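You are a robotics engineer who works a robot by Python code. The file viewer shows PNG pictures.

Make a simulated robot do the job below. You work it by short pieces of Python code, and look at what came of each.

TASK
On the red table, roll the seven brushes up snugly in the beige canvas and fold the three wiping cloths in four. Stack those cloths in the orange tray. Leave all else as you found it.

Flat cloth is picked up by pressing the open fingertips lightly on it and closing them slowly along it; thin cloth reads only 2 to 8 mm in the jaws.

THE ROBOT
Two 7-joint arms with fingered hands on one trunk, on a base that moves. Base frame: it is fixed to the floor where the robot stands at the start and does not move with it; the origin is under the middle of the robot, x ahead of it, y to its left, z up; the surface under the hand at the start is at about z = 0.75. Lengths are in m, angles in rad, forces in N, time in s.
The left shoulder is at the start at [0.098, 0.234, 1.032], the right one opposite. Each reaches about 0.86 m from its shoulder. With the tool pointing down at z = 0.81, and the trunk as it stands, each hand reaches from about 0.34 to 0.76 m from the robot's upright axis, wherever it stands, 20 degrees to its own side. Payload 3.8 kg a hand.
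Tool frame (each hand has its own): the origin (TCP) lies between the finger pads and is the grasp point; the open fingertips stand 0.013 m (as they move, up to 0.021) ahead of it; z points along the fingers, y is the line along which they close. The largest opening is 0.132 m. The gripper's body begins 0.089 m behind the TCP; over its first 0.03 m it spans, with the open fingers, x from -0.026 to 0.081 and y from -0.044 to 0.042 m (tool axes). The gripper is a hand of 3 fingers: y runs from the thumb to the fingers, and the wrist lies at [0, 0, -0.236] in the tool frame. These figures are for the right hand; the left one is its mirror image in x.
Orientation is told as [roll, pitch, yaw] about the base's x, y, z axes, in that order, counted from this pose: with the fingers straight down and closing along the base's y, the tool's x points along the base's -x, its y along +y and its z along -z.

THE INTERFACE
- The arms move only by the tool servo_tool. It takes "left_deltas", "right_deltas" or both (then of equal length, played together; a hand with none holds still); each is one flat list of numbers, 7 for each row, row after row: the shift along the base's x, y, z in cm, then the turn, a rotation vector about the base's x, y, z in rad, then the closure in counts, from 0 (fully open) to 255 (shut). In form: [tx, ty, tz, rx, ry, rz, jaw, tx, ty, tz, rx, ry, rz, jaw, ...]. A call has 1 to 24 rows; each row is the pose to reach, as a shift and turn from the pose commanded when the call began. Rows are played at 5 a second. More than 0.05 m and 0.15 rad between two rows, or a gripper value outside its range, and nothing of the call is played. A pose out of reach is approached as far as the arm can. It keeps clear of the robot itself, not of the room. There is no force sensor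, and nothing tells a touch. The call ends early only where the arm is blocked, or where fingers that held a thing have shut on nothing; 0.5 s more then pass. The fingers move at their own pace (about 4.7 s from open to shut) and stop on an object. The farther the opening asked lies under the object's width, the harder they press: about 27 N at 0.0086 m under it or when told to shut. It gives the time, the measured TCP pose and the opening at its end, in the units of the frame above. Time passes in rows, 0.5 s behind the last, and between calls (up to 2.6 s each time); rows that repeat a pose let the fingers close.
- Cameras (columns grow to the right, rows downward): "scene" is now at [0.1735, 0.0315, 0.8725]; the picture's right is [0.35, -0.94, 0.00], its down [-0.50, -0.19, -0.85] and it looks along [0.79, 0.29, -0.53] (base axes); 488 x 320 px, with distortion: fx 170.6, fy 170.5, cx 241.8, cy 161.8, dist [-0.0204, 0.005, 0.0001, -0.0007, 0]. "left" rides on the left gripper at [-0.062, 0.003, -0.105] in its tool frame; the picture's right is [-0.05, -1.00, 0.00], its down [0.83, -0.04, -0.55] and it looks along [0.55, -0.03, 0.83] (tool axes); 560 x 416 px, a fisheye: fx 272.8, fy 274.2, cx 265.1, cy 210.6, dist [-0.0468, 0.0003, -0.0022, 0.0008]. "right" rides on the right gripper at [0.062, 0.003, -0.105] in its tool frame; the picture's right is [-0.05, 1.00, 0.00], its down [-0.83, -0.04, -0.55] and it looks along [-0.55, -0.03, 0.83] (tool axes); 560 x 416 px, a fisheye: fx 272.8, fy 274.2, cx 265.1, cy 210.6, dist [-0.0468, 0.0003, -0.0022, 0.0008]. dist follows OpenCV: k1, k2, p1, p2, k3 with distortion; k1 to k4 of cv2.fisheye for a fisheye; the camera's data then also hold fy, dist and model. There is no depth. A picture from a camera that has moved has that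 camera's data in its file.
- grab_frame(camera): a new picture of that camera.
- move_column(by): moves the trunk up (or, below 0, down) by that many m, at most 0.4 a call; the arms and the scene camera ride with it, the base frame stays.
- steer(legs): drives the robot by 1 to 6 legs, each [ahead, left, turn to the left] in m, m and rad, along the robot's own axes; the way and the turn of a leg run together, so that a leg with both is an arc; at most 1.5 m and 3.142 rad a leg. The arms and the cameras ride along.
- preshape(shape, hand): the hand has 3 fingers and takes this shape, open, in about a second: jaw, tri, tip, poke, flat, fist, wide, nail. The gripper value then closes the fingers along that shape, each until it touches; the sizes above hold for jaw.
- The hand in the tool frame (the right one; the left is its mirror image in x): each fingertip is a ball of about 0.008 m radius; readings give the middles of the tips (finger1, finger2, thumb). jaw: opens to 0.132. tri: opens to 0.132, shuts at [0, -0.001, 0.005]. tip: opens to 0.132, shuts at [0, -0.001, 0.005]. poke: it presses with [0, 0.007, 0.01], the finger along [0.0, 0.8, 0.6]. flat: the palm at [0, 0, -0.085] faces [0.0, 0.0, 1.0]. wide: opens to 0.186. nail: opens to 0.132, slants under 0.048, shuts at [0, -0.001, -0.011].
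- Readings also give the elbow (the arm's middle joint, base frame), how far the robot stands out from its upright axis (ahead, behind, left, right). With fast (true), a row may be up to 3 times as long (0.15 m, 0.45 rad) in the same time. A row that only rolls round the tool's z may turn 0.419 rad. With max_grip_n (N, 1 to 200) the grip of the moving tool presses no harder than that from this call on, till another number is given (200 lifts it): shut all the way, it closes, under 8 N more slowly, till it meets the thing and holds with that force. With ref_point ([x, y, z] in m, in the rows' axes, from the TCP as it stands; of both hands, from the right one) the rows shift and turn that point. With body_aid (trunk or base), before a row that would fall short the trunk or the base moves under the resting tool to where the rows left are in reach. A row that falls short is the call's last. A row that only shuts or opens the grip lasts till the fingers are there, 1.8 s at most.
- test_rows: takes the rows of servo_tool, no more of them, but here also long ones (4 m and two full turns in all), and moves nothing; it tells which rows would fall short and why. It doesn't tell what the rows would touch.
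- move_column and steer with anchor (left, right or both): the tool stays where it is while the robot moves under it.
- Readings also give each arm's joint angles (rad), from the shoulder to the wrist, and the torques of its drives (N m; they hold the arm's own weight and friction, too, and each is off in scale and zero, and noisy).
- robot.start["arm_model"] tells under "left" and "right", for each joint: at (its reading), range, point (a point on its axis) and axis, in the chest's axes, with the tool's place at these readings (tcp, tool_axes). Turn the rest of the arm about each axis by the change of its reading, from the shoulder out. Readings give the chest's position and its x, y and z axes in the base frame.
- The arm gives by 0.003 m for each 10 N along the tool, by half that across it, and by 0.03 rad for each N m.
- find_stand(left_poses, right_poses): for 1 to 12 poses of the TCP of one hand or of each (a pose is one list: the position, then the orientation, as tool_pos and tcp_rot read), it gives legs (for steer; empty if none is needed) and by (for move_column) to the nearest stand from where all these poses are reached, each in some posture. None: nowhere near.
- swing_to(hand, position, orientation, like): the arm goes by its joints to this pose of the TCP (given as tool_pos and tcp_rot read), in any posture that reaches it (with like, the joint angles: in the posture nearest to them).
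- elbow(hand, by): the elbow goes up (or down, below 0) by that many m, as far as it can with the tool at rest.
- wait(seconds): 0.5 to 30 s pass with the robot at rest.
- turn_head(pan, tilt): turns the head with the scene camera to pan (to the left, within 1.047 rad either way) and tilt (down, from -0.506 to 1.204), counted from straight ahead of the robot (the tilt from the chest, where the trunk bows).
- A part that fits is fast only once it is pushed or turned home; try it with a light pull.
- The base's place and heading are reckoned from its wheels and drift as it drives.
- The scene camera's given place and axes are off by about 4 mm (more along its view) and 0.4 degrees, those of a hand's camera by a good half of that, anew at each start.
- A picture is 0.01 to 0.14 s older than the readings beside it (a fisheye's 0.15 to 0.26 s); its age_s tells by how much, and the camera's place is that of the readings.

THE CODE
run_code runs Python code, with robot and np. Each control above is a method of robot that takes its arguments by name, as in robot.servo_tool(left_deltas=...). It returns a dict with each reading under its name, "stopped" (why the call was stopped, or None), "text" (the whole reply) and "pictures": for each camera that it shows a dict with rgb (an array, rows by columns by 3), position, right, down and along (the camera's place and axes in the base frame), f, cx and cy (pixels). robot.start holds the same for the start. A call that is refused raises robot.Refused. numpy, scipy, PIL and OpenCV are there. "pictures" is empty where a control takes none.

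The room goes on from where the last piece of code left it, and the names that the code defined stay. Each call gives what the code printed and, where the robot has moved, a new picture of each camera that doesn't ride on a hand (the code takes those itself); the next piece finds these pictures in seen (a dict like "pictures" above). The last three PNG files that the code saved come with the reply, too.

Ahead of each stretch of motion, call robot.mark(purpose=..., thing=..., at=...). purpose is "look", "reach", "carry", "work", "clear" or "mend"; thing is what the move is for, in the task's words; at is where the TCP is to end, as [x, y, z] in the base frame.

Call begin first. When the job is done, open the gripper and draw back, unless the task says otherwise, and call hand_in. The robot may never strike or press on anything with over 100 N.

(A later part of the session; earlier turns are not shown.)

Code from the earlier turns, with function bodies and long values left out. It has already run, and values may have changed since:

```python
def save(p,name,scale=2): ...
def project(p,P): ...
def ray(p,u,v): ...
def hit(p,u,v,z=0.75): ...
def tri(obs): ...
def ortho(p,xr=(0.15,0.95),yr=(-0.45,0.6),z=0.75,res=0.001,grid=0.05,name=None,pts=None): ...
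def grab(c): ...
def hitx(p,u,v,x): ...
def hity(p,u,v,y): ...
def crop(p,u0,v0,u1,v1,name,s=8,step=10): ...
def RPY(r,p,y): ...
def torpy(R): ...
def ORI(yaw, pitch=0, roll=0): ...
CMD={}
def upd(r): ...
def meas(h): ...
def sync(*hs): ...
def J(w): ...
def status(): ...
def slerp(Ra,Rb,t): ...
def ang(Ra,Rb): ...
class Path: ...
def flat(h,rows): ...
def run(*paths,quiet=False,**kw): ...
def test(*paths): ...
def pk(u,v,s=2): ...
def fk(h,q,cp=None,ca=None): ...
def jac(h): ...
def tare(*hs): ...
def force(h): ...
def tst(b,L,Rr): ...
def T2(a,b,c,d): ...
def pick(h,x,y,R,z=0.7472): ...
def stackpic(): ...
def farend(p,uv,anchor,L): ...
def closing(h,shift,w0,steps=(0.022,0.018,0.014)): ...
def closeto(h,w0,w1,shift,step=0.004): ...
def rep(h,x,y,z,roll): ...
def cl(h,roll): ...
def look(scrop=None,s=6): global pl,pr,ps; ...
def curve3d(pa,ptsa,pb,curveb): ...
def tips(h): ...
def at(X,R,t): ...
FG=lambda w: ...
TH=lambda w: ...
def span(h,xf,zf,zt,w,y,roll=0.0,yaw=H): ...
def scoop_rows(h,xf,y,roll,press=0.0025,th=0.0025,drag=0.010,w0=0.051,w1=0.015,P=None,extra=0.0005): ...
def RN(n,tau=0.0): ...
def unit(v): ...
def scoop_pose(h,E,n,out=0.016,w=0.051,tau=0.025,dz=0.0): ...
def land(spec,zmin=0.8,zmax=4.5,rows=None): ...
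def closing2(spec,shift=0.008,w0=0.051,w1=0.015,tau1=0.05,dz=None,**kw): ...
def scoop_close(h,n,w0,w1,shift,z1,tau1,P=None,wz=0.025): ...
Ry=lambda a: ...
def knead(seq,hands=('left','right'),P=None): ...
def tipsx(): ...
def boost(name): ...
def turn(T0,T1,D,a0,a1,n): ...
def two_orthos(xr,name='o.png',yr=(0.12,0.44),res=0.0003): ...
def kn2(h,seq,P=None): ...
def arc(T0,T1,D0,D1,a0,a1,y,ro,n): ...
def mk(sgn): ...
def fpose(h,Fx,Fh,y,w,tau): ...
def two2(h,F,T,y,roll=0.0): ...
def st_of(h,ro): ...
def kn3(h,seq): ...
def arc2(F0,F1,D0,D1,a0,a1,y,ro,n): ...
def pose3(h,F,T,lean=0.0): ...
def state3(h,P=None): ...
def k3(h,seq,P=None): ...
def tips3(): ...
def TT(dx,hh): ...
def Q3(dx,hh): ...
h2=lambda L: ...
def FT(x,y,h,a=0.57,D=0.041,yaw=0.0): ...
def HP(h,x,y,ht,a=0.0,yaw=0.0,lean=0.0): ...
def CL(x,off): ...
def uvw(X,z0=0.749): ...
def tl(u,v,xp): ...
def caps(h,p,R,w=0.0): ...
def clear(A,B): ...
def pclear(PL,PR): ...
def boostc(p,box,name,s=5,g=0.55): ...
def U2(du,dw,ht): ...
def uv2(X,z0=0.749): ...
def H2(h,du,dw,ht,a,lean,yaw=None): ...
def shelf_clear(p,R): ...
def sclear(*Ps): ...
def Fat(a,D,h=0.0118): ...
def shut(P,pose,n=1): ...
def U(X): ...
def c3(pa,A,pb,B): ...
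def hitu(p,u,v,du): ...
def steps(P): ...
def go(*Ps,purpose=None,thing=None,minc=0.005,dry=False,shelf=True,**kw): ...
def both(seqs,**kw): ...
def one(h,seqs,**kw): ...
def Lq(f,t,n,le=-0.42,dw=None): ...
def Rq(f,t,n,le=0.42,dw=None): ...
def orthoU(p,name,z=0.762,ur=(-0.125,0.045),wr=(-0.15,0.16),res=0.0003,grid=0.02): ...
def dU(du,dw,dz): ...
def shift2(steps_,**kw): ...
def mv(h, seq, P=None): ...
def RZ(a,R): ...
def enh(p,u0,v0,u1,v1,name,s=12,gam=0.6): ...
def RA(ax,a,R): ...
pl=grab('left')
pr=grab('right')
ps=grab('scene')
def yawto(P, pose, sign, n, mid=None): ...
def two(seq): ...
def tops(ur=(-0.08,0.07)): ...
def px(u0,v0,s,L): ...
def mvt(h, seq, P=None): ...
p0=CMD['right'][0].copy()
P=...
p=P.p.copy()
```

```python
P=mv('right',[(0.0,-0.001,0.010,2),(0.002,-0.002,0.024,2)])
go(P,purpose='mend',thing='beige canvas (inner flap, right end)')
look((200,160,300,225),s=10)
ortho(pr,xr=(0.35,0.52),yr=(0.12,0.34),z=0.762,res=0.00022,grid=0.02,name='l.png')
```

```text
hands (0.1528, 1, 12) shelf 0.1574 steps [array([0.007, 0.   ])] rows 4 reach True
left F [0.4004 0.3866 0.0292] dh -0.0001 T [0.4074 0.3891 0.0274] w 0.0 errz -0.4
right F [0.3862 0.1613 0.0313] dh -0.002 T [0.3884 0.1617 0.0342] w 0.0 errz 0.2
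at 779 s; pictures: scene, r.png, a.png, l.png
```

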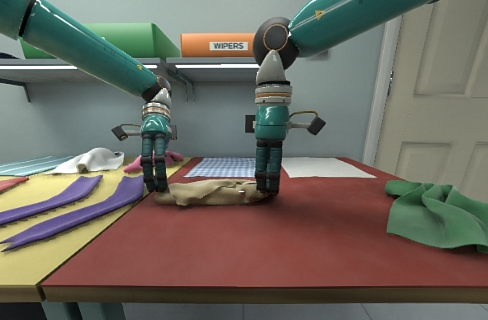

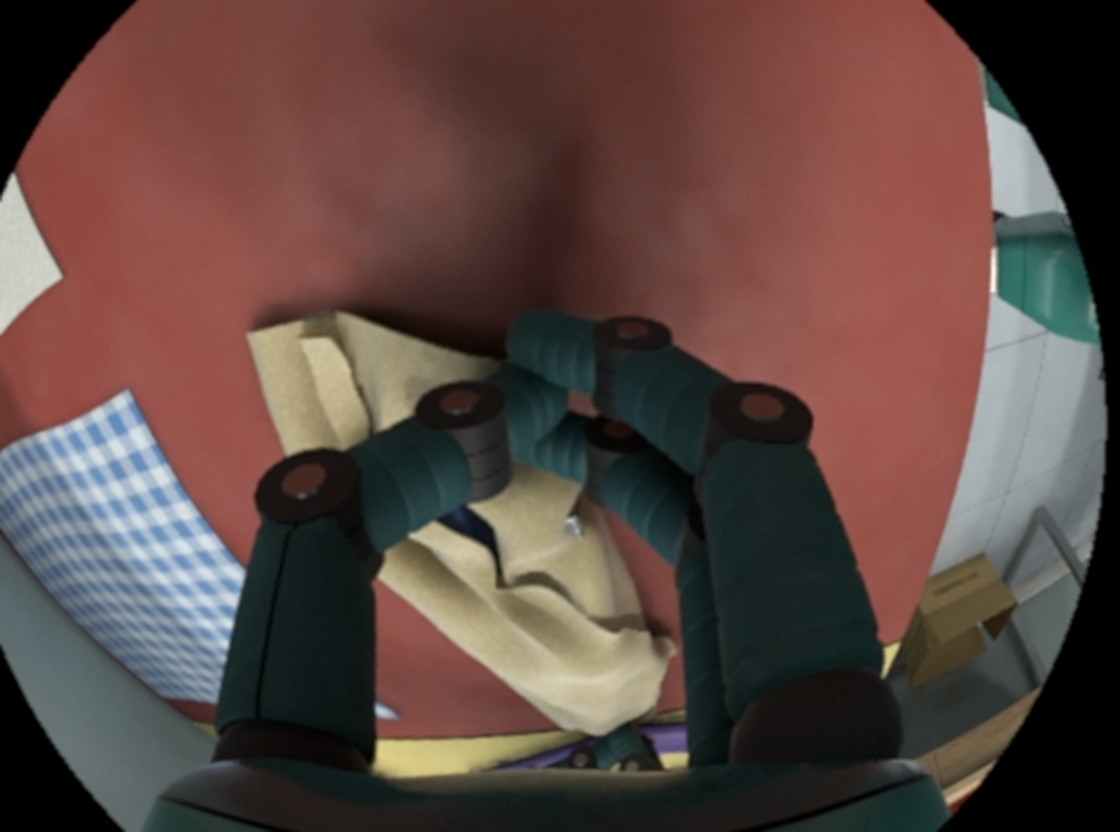

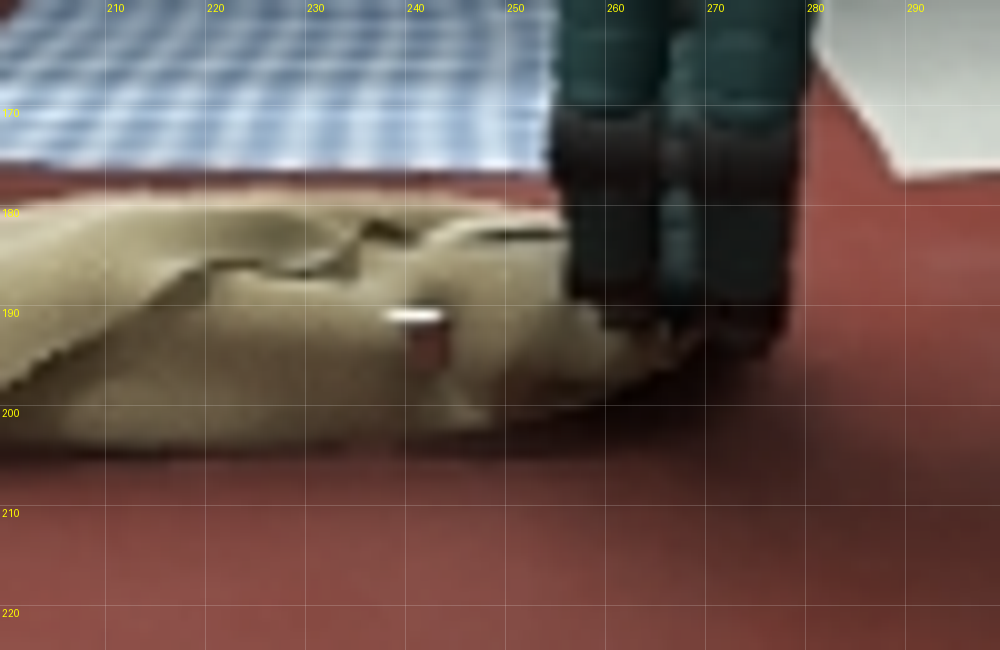

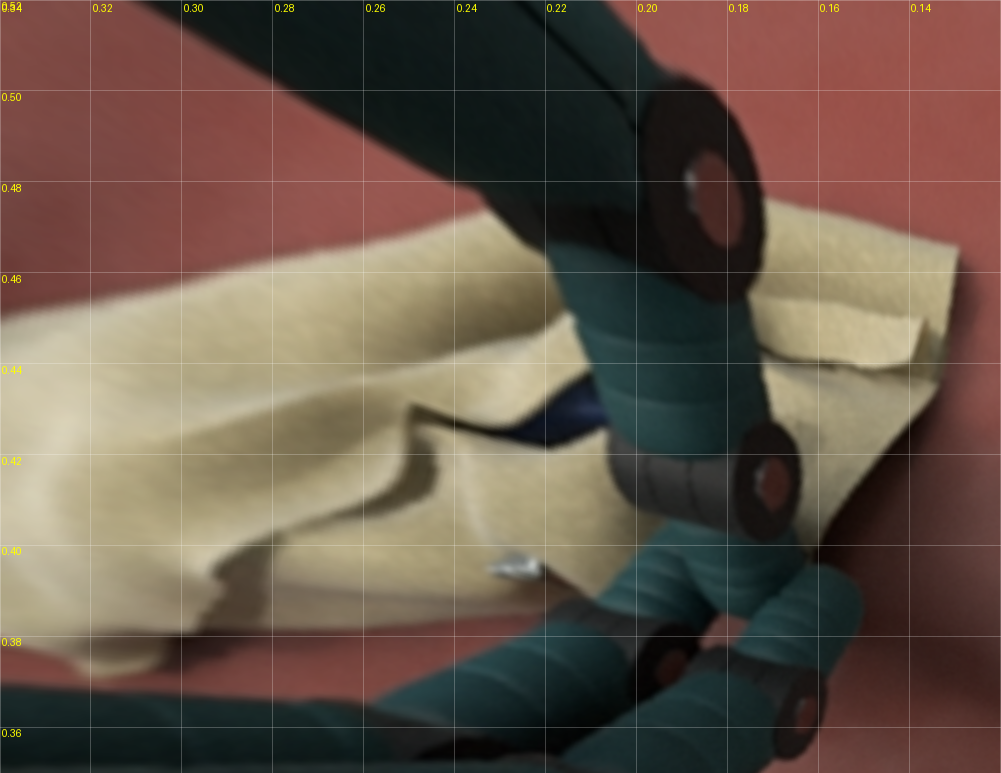

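```python
PL=Path('left'); p0=PL.p.copy(); Ra=PL.R.copy()
PL.to(p0+[0.002,-0.002,0.022],RA([0,1,0],-0.18,RZ(-0.1,Ra)),n=3); PL.to(p0+[0.010,-0.004,0.040],RA([0,1,0],-0.32,RZ(-0.2,Ra)),n=3)
PR=Path('right'); p0=PR.p.copy(); Ra=PR.R.copy()
PR.to(p0+[0.010,-0.001,0.014],RZ(0.08,Ra),n=3); PR.to(p0+[0.028,0.0,0.026],RA([0,1,0],0.15,RZ(0.16,Ra)),n=3)
go(PL,PR,purpose='work',thing='beige canvas (roll the bundle forward)')
look((120,150,300,235),s=6)
```

```text
hands (0.1201, 12, 12) shelf 0.0438 steps [array([0.007, 0.069]), array([0.007, 0.057])] rows 6 reach True
STOPPED stopped in row 6 (right hand): the held thing left the tool; the commanded pose is now the measured one
time: 781.1
left_tool_pos: [0.4165, 0.3851, 0.8171]
left_tcp_rot: [0.262, 0.037, 1.679]
left_width: 0.0
left_shape: jaw
left_fingertips: [[-0.0118, 0.0035, 0.0029], [0.0125, 0.0056, 0.0041], [0.0001, -0.0026, 0.001]]
left_joint angles: [2.363, 1.065, -1.958, 1.571, -0.946, 1.318, 0.874]
left_joint torques: [15.01, 2.21, 6.32, -2.11, 0.2, 0.26, -0.05]
left_elbow: [0.27, 0.592, 1.147]
right_tool_pos: [0.4161, 0.1612, 0.811]
right_tcp_rot: [0.134, 0.014, 1.484]
right_width: 0.0
right_shape: jaw
right_fingertips: [[0.0118, 0.0041, 0.0056], [-0.0118, 0.0015, 0.0045], [0.0002, -0.002, 0.0014]]
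right_joint angles: [2.267, 0.822, -1.7, 1.559, -1.176, 1.356, 1.218]
right_joint torques: [14.54, 3.56, 5.24, -1.69, -0.18, -0.12, -0.13]
right_elbow: [0.3061, -0.0919, 1.117]
left joints allow a turn about the tool's z of: [4.014, -2.443]
right joints allow a turn about the tool's z of: [2.269, -4.189]
trunk travel left (down, up): [-0.335, 0.147]
robot x, y, heading: [-0.0994, 0.2149, 0.002]
stands out: [0.63, 0.28, 0.45, 0.38]
chest position: [-0.0478, 0.2149, 1.0347]
chest axes: [[0.864, 0.0016, -0.5034], [-0.0018, 1.0, 0.0], [0.5034, 0.0009, 0.864]]
head pan, tilt: [-0.002, 0.25]
stopped in row 6 (right hand): the held thing left the tool; the commanded pose is now the measured one
Traceback (most recent call last):
  File "code401", line 5, in <module>
    go(PL,PR,purpose='work',thing='beige canvas (roll the bundle forward)')
    ~~^^^^^^^^^^^^^^^^^^^^^^^^^^^^^^^^^^^^^^^^^^^^^^^^^^^^^^^^^^^^^^^^^^^^^
  File "code295", line 19, in go
    run(*Ps,quiet=True,**kw); tips3(); return True
    ~~~^^^^^^^^^^^^^^^^^^^^^
  File "code6", line 58, in run
    raise RuntimeError('stopped')
RuntimeError: stopped
at 781 s; pictures: scene
```

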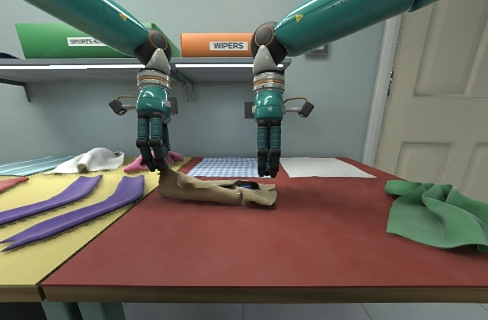

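```python
sync(); print(CMD['left'][0],CMD['left'][2],CMD['right'][0],CMD['right'][2]); tips3()
look((120,150,300,235),s=6)
ortho(pr,xr=(0.33,0.52),yr=(0.12,0.38),z=0.762,res=0.00025,grid=0.02,name='l.png')
```

```text
[0.4165 0.3851 0.8171] 255.0 [0.4161 0.1612 0.811 ] 255.0
left F [0.4112 0.3841 0.0674] dh -0.0003 T [0.4188 0.3852 0.068 ] w 0.0 errz 0.0
right F [0.4126 0.1614 0.0559] dh -0.0004 T [0.4179 0.1608 0.0588] w 0.0 errz 0.0
at 782 s; pictures: r.png, a.png, l.png
```

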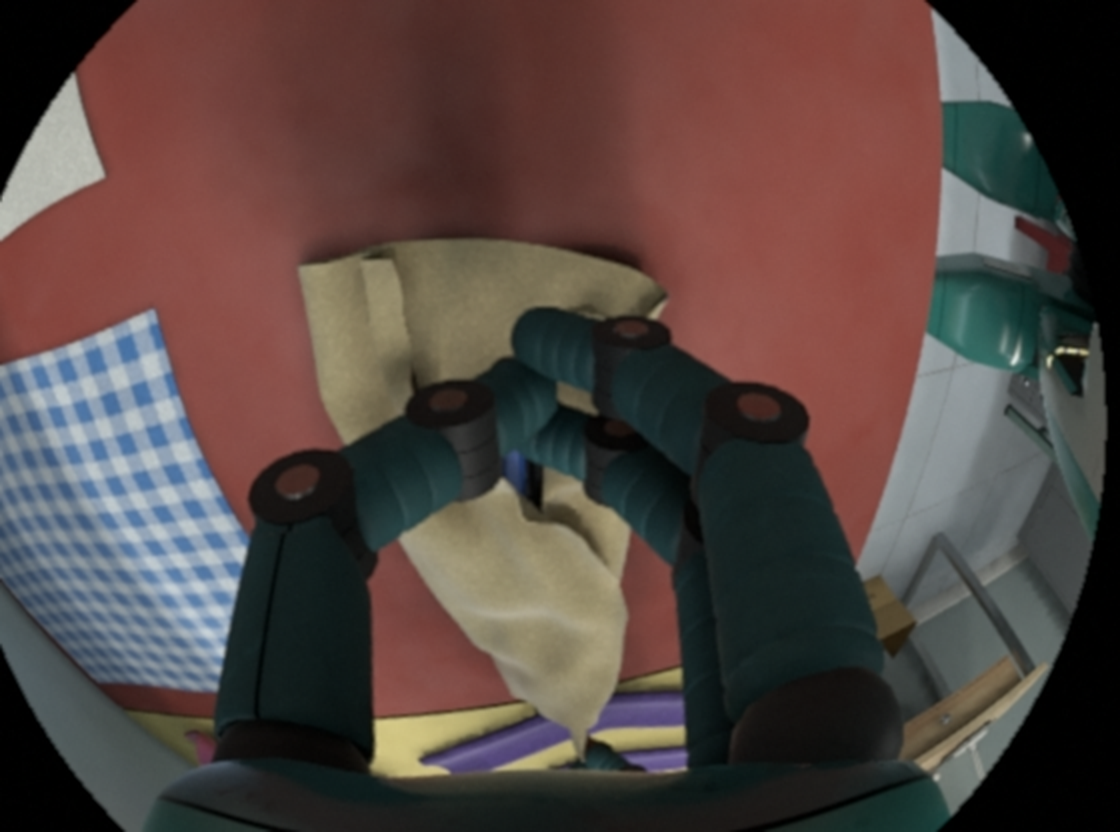

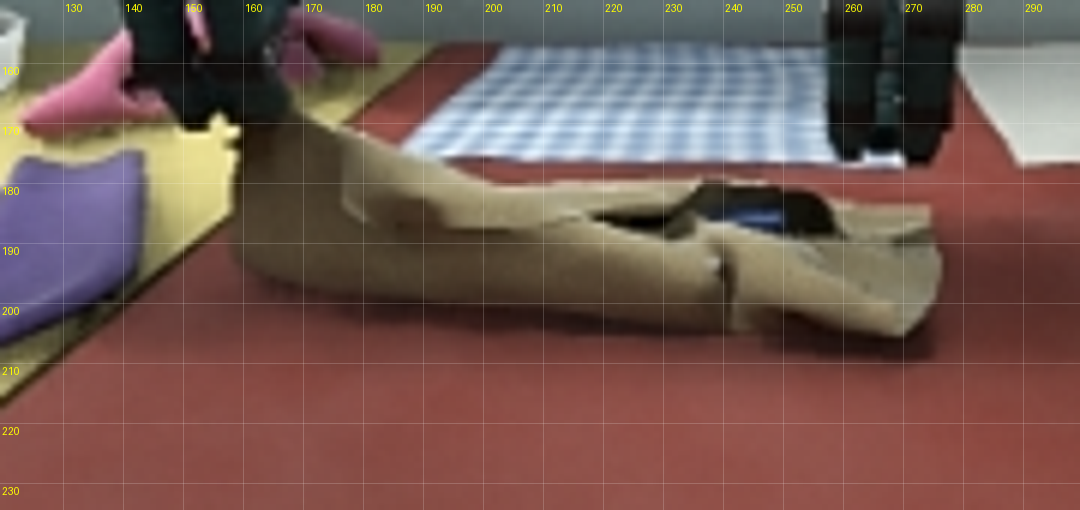

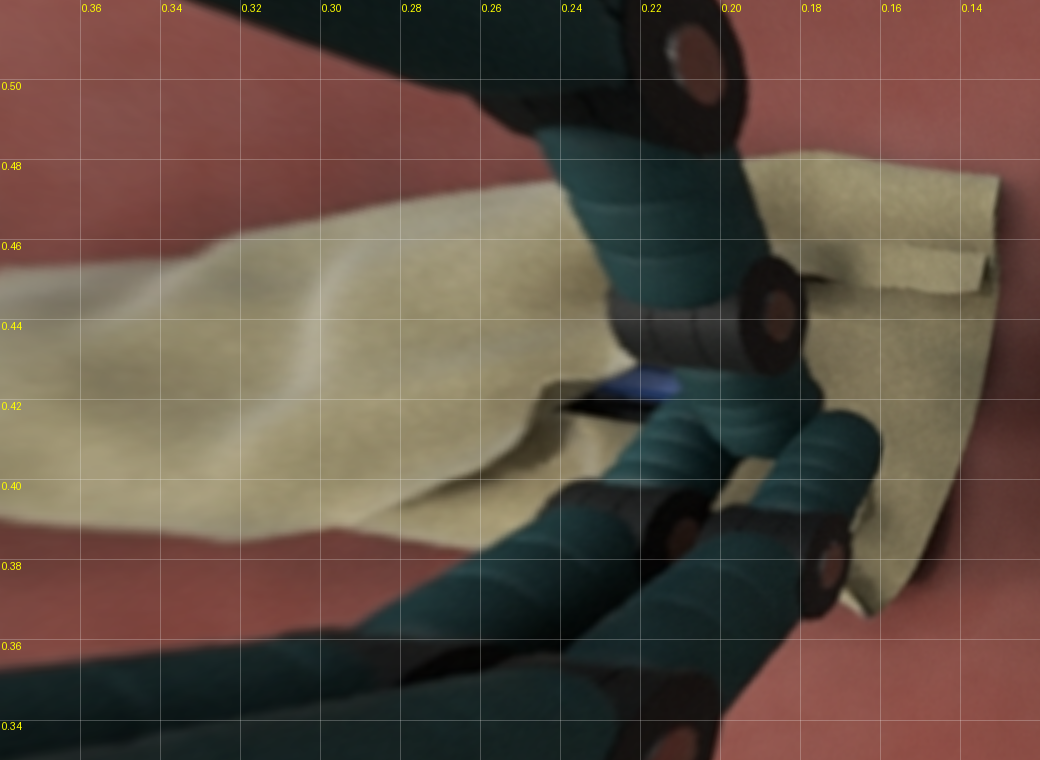

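```python
P=k3('right',[((0.346,0.160,0.040),(0.404,0.160,0.042),0.0,9)])
go(P,purpose='mend',thing='beige canvas (inner flap, right end)')
look((200,160,300,225),s=10)
ortho(pr,xr=(0.33,0.48),yr=(0.12,0.28),z=0.762,res=0.00017,grid=0.02,name='l.png')
```

```text
hands (0.1207, 12, 12) shelf 0.108 steps [array([0.005, 0.05 ])] rows 9 reach True
left F [0.4113 0.3841 0.0674] dh -0.0003 T [0.4188 0.3852 0.068 ] w 0.0 errz 0.0
right F [0.3457 0.1603 0.0393] dh -0.0001 T [0.4046 0.1602 0.0416] w 0.04 errz -0.3
at 784 s; pictures: scene, r.png, a.png, l.png
```

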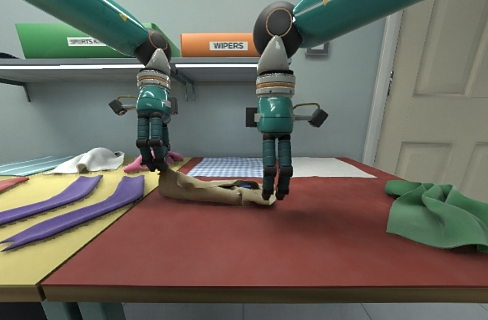

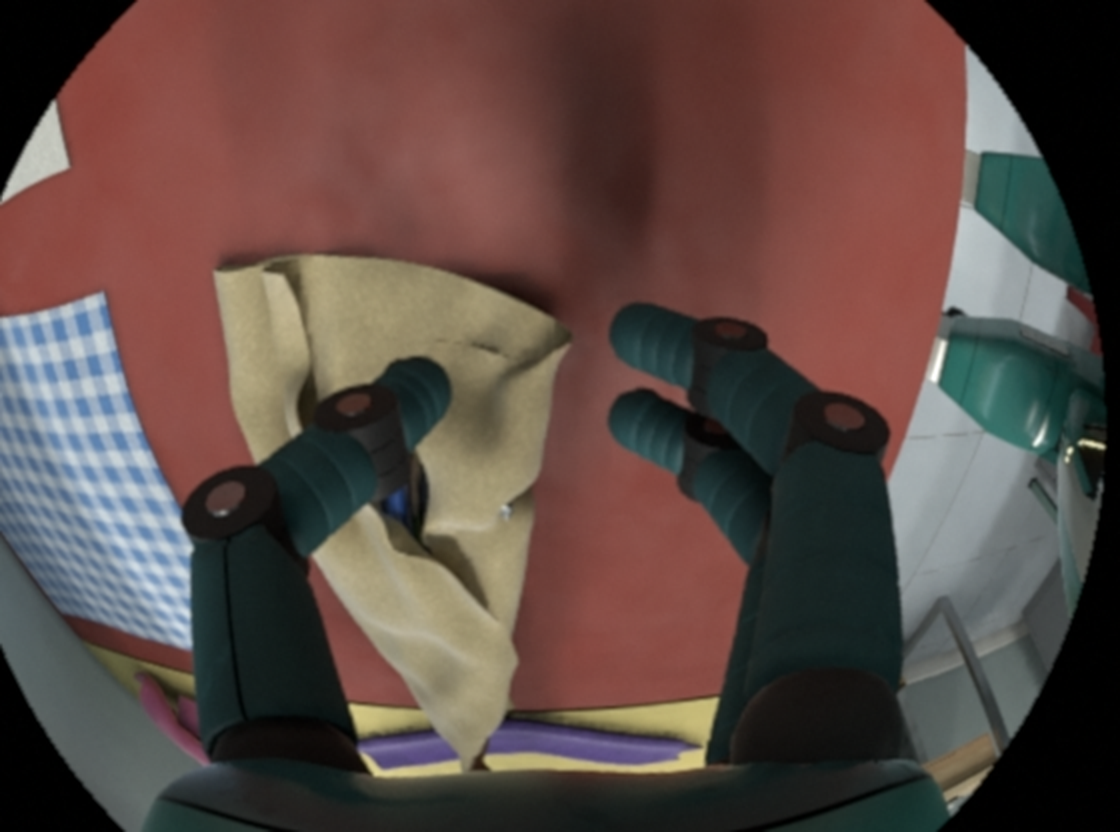

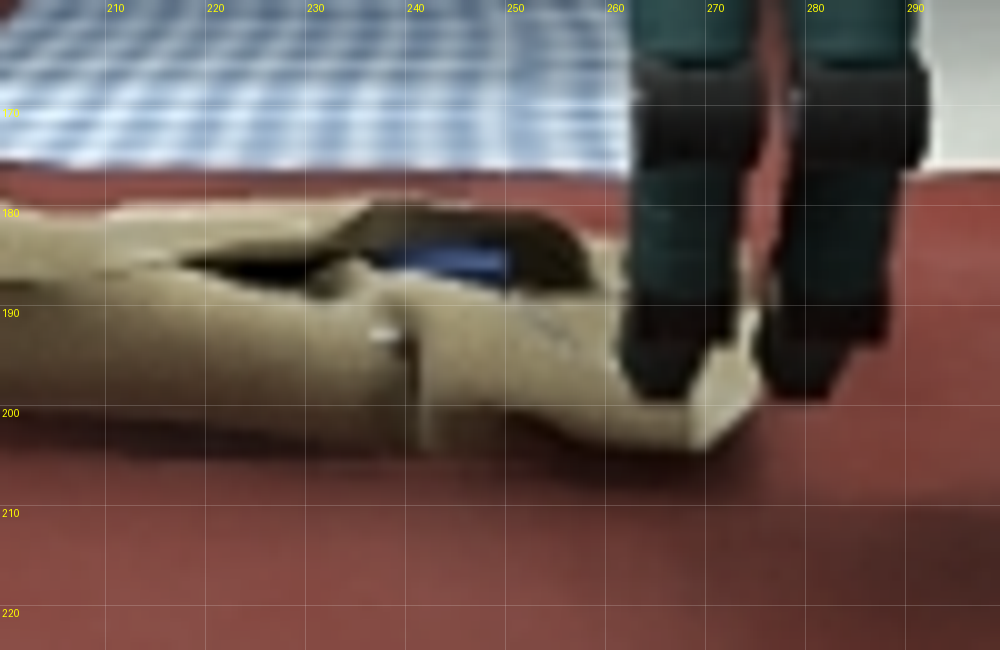

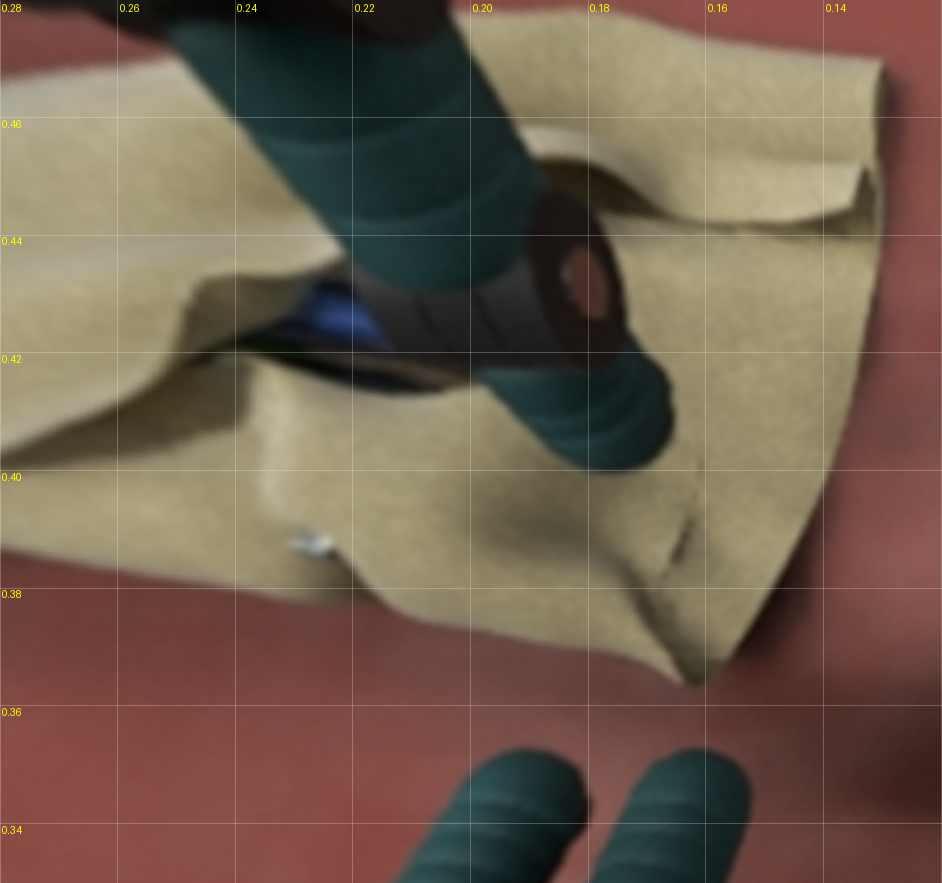

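```python
P=k3('right',[((0.355,0.170,0.022),(0.408,0.171,0.024),0.0,2),
              ((0.358,0.170,0.0075),(0.408,0.171,0.0080),0.0,2),
              ((0.358,0.170,0.0075),(0.390,0.171,0.0080),0.0,4)])
p=P.p.copy()
P.to(p+[-0.001,0,-0.001],j=J(0.006),n=2); P.to(p+[-0.001,0,-0.001],j=255,n=1); P.hold(2)
go(P,purpose='mend',thing='beige canvas (inner flap, right end)',max_grip_n=20)
look((200,160,300,225),s=10)
enh(pr,190,120,350,280,'l.png',s=6,gam=0.8)
```

```text
hands (0.1302, 12, 12) shelf 0.1595 steps [array([0.011, 0.015])] rows 13 reach True
left F [0.4113 0.3841 0.0673] dh -0.0003 T [0.4188 0.3852 0.0679] w 0.0 errz -0.1
right F [0.3661 0.1708 0.0099] dh -0.0007 T [0.3783 0.1706 0.012 ] w 0.0074 errz 0.8
at 787 s; pictures: scene, r.png, a.png, l.png
```

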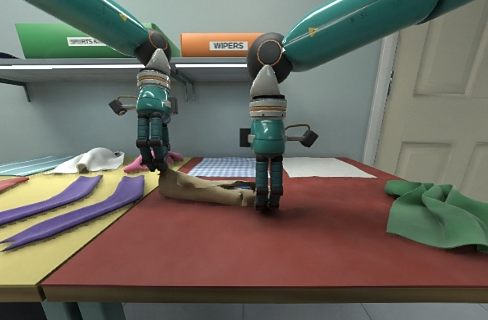

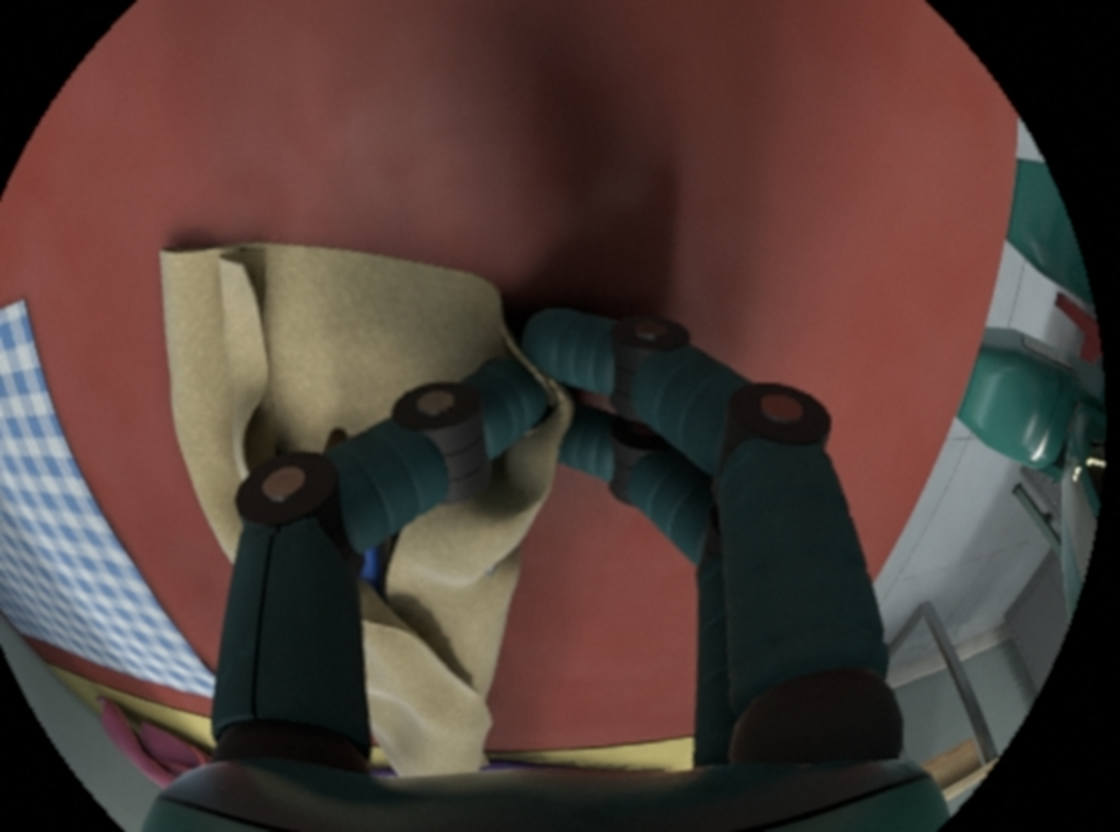

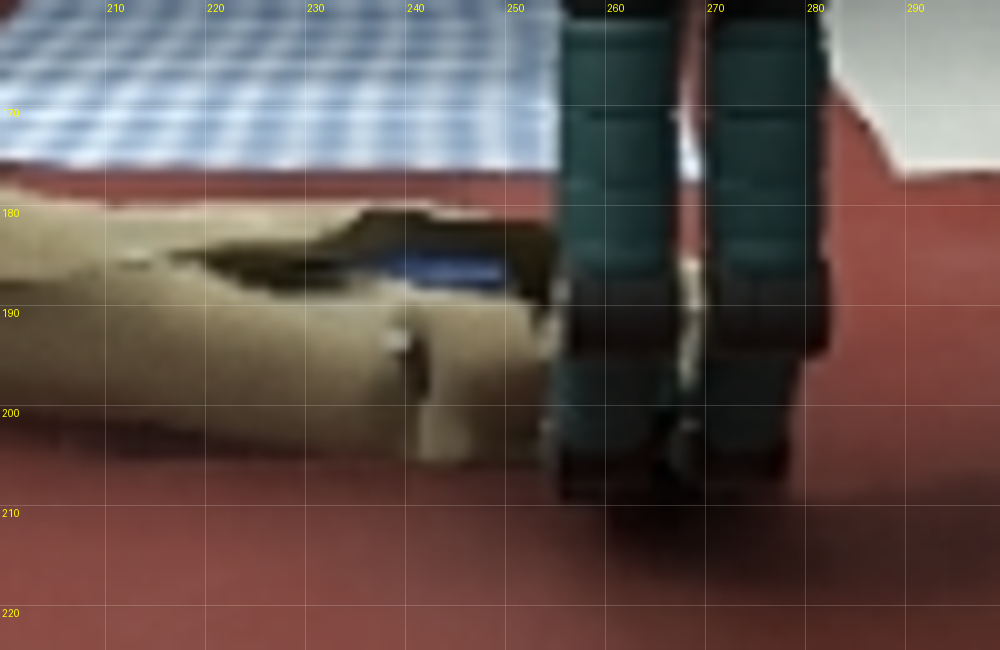

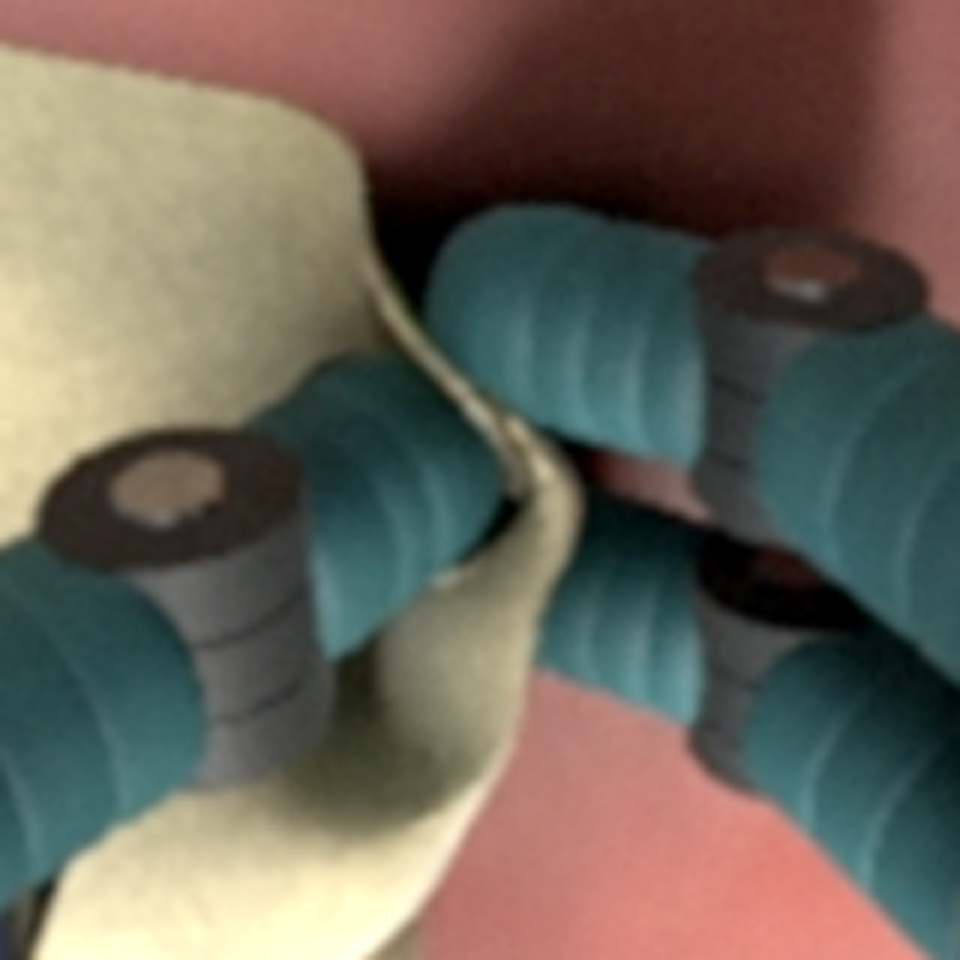

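```python
PR=Path('right'); p0=PR.p.copy(); Ra=PR.R.copy()
PR.to(p0+[0.008,-0.003,0.020],n=3); PR.to(p0+[0.026,-0.004,0.038],RA([0,1,0],0.12,Ra),n=3); PR.to(p0+[0.044,-0.003,0.046],RA([0,1,0],0.22,Ra),n=2)
go(PR,purpose='work',thing='beige canvas (roll the bundle forward)')
look((120,150,300,235),s=6)
ortho(pr,xr=(0.36,0.54),yr=(0.12,0.38),z=0.765,res=0.00025,grid=0.02,name='l.png')
```

```text
hands (0.1132, 12, 12) shelf 0.0662 steps [array([0.01, 0.05])] rows 8 reach True
left F [0.4115 0.3842 0.0673] dh -0.0002 T [0.419  0.3853 0.0679] w 0.0 errz -0.1
right F [0.4098 0.167  0.057 ] dh -0.0007 T [0.4221 0.1669 0.0563] w 0.0072 errz 0.3
at 789 s; pictures: scene, r.png, a.png, l.png
```

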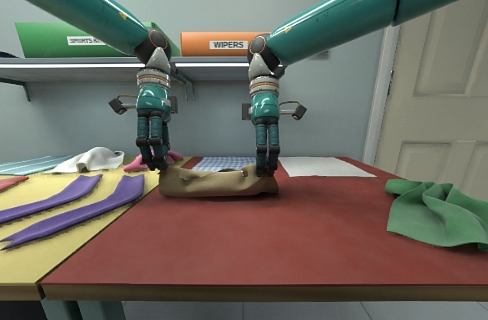

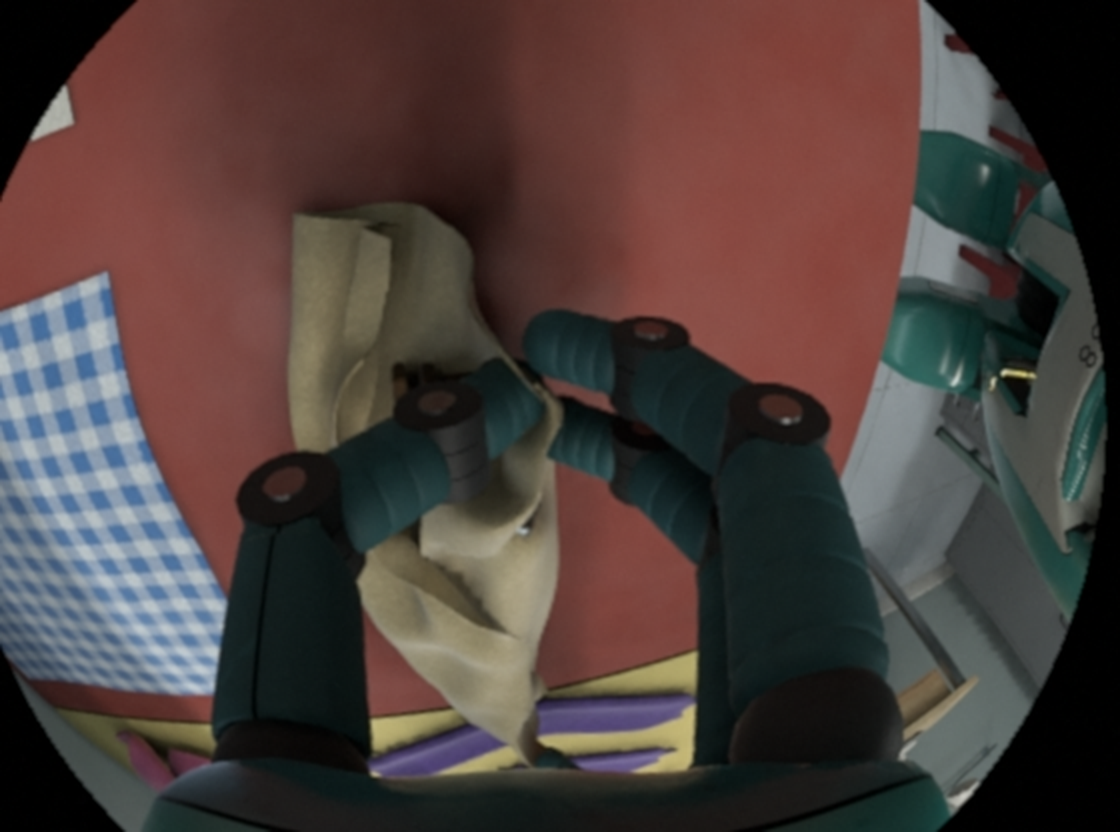

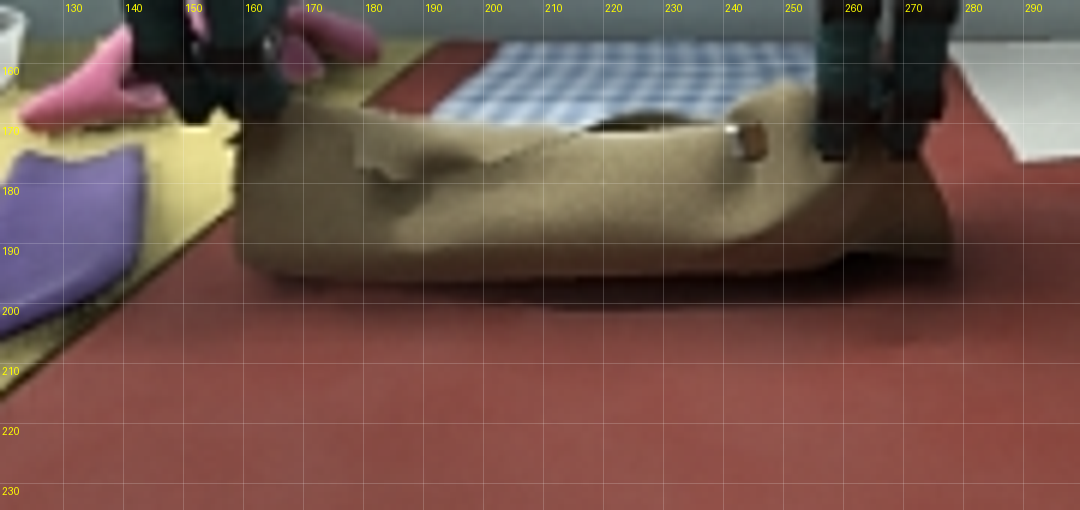

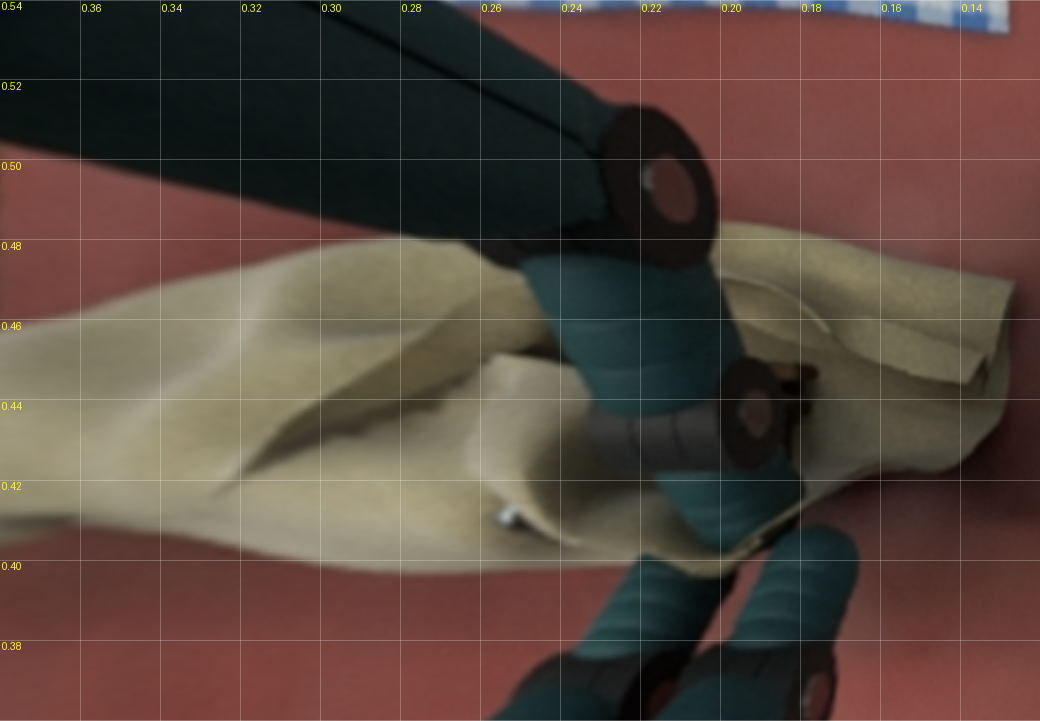

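```python
PL=mvt('left',[(0.020,0.001,-0.010,0.10,3),(0.040,0.002,-0.032,0.22,3)])
PR=mvt('right',[(0.013,0.0,-0.008,0.12,3),(0.026,0.0,-0.020,0.25,3)])
go(PL,PR,purpose='work',thing='beige canvas (roll the bundle forward)')
look((120,150,300,235),s=6)
ortho(pr,xr=(0.36,0.54),yr=(0.12,0.38),z=0.765,res=0.00025,grid=0.02,name='l.png')
```

```text
hands (0.1136, 12, 12) shelf 0.0111 steps [array([0.01, 0.04]), array([0.006, 0.043])] rows 6 reach True
left F [0.4502 0.3855 0.0368] dh -0.0004 T [0.4575 0.3866 0.0357] w 0.0 errz 0.2
right F [0.4358 0.167  0.0379] dh -0.001 T [0.4469 0.1673 0.0337] w 0.0072 errz -0.5
at 790 s; pictures: scene, r.png, a.png, l.png
```

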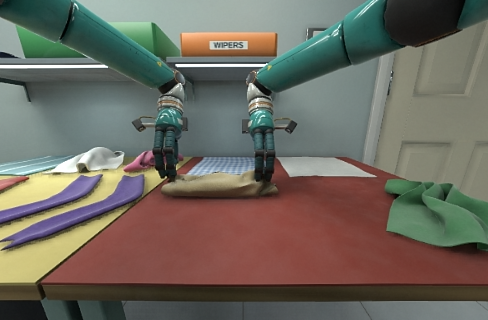

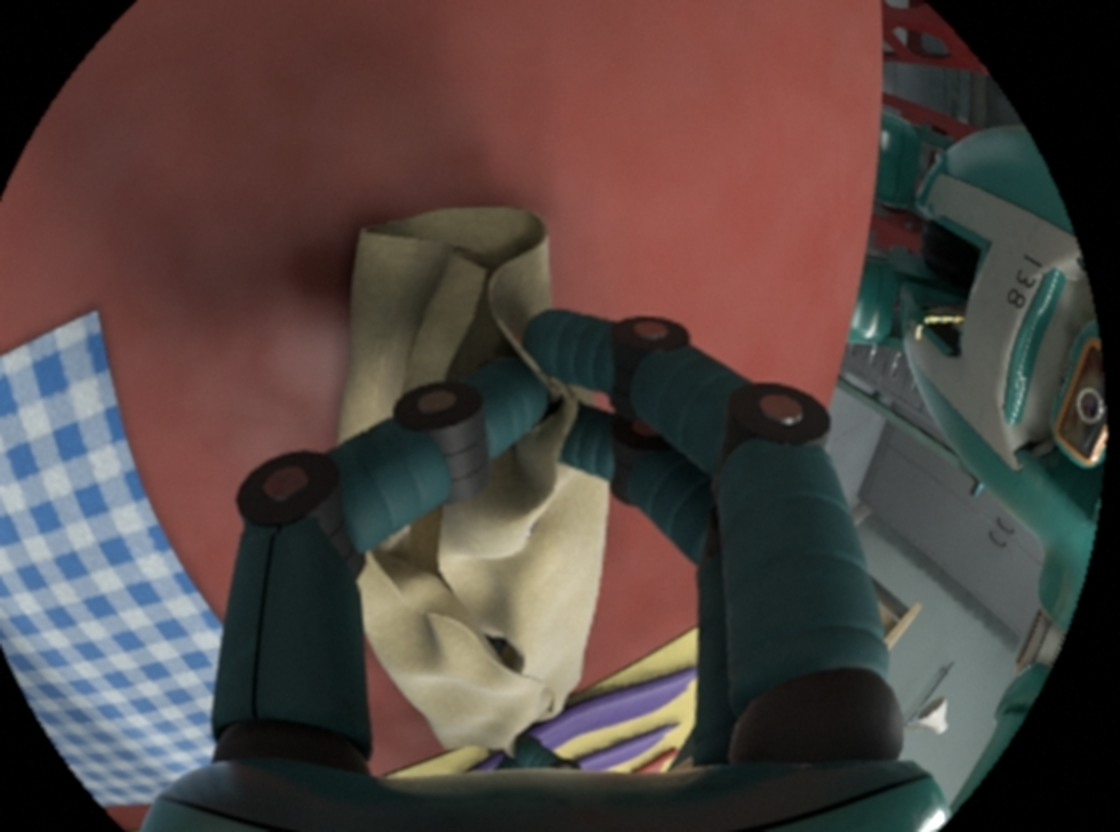

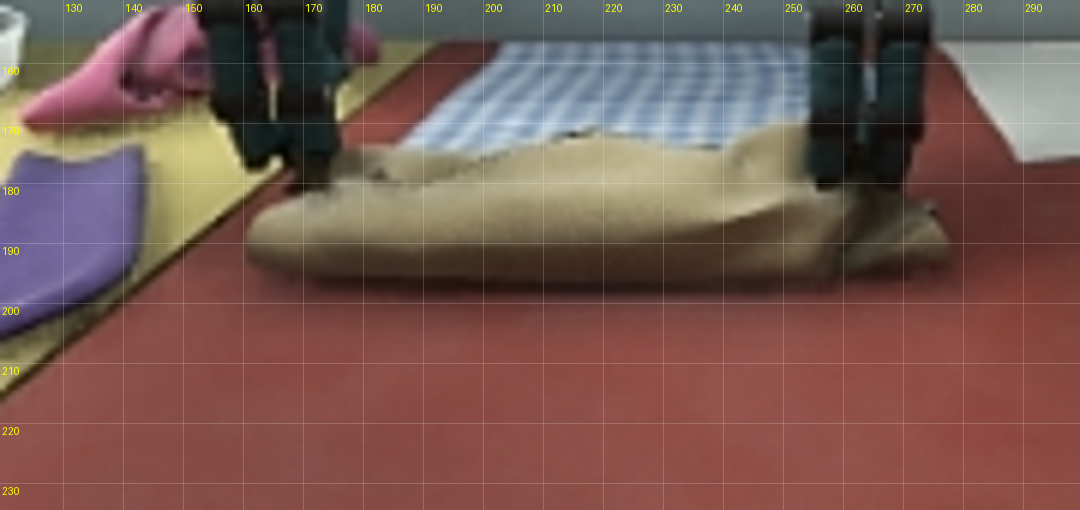

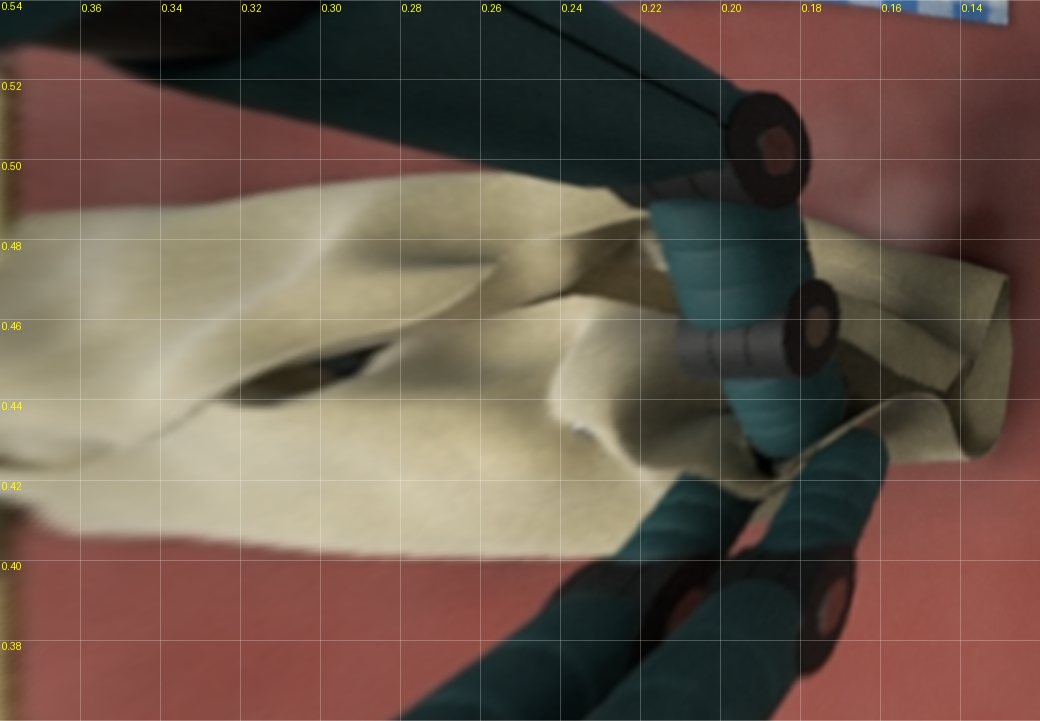

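```python
enh(pl,130,110,400,400,'l.png',s=4,gam=0.8)
enh(pr,150,90,330,390,'r.png',s=4,gam=0.8)
ortho(pl,xr=(0.36,0.54),yr=(0.18,0.44),z=0.775,res=0.00025,grid=0.02,name='a.png')
```

```text
at 790 s; pictures: l.png, r.png, a.png
```

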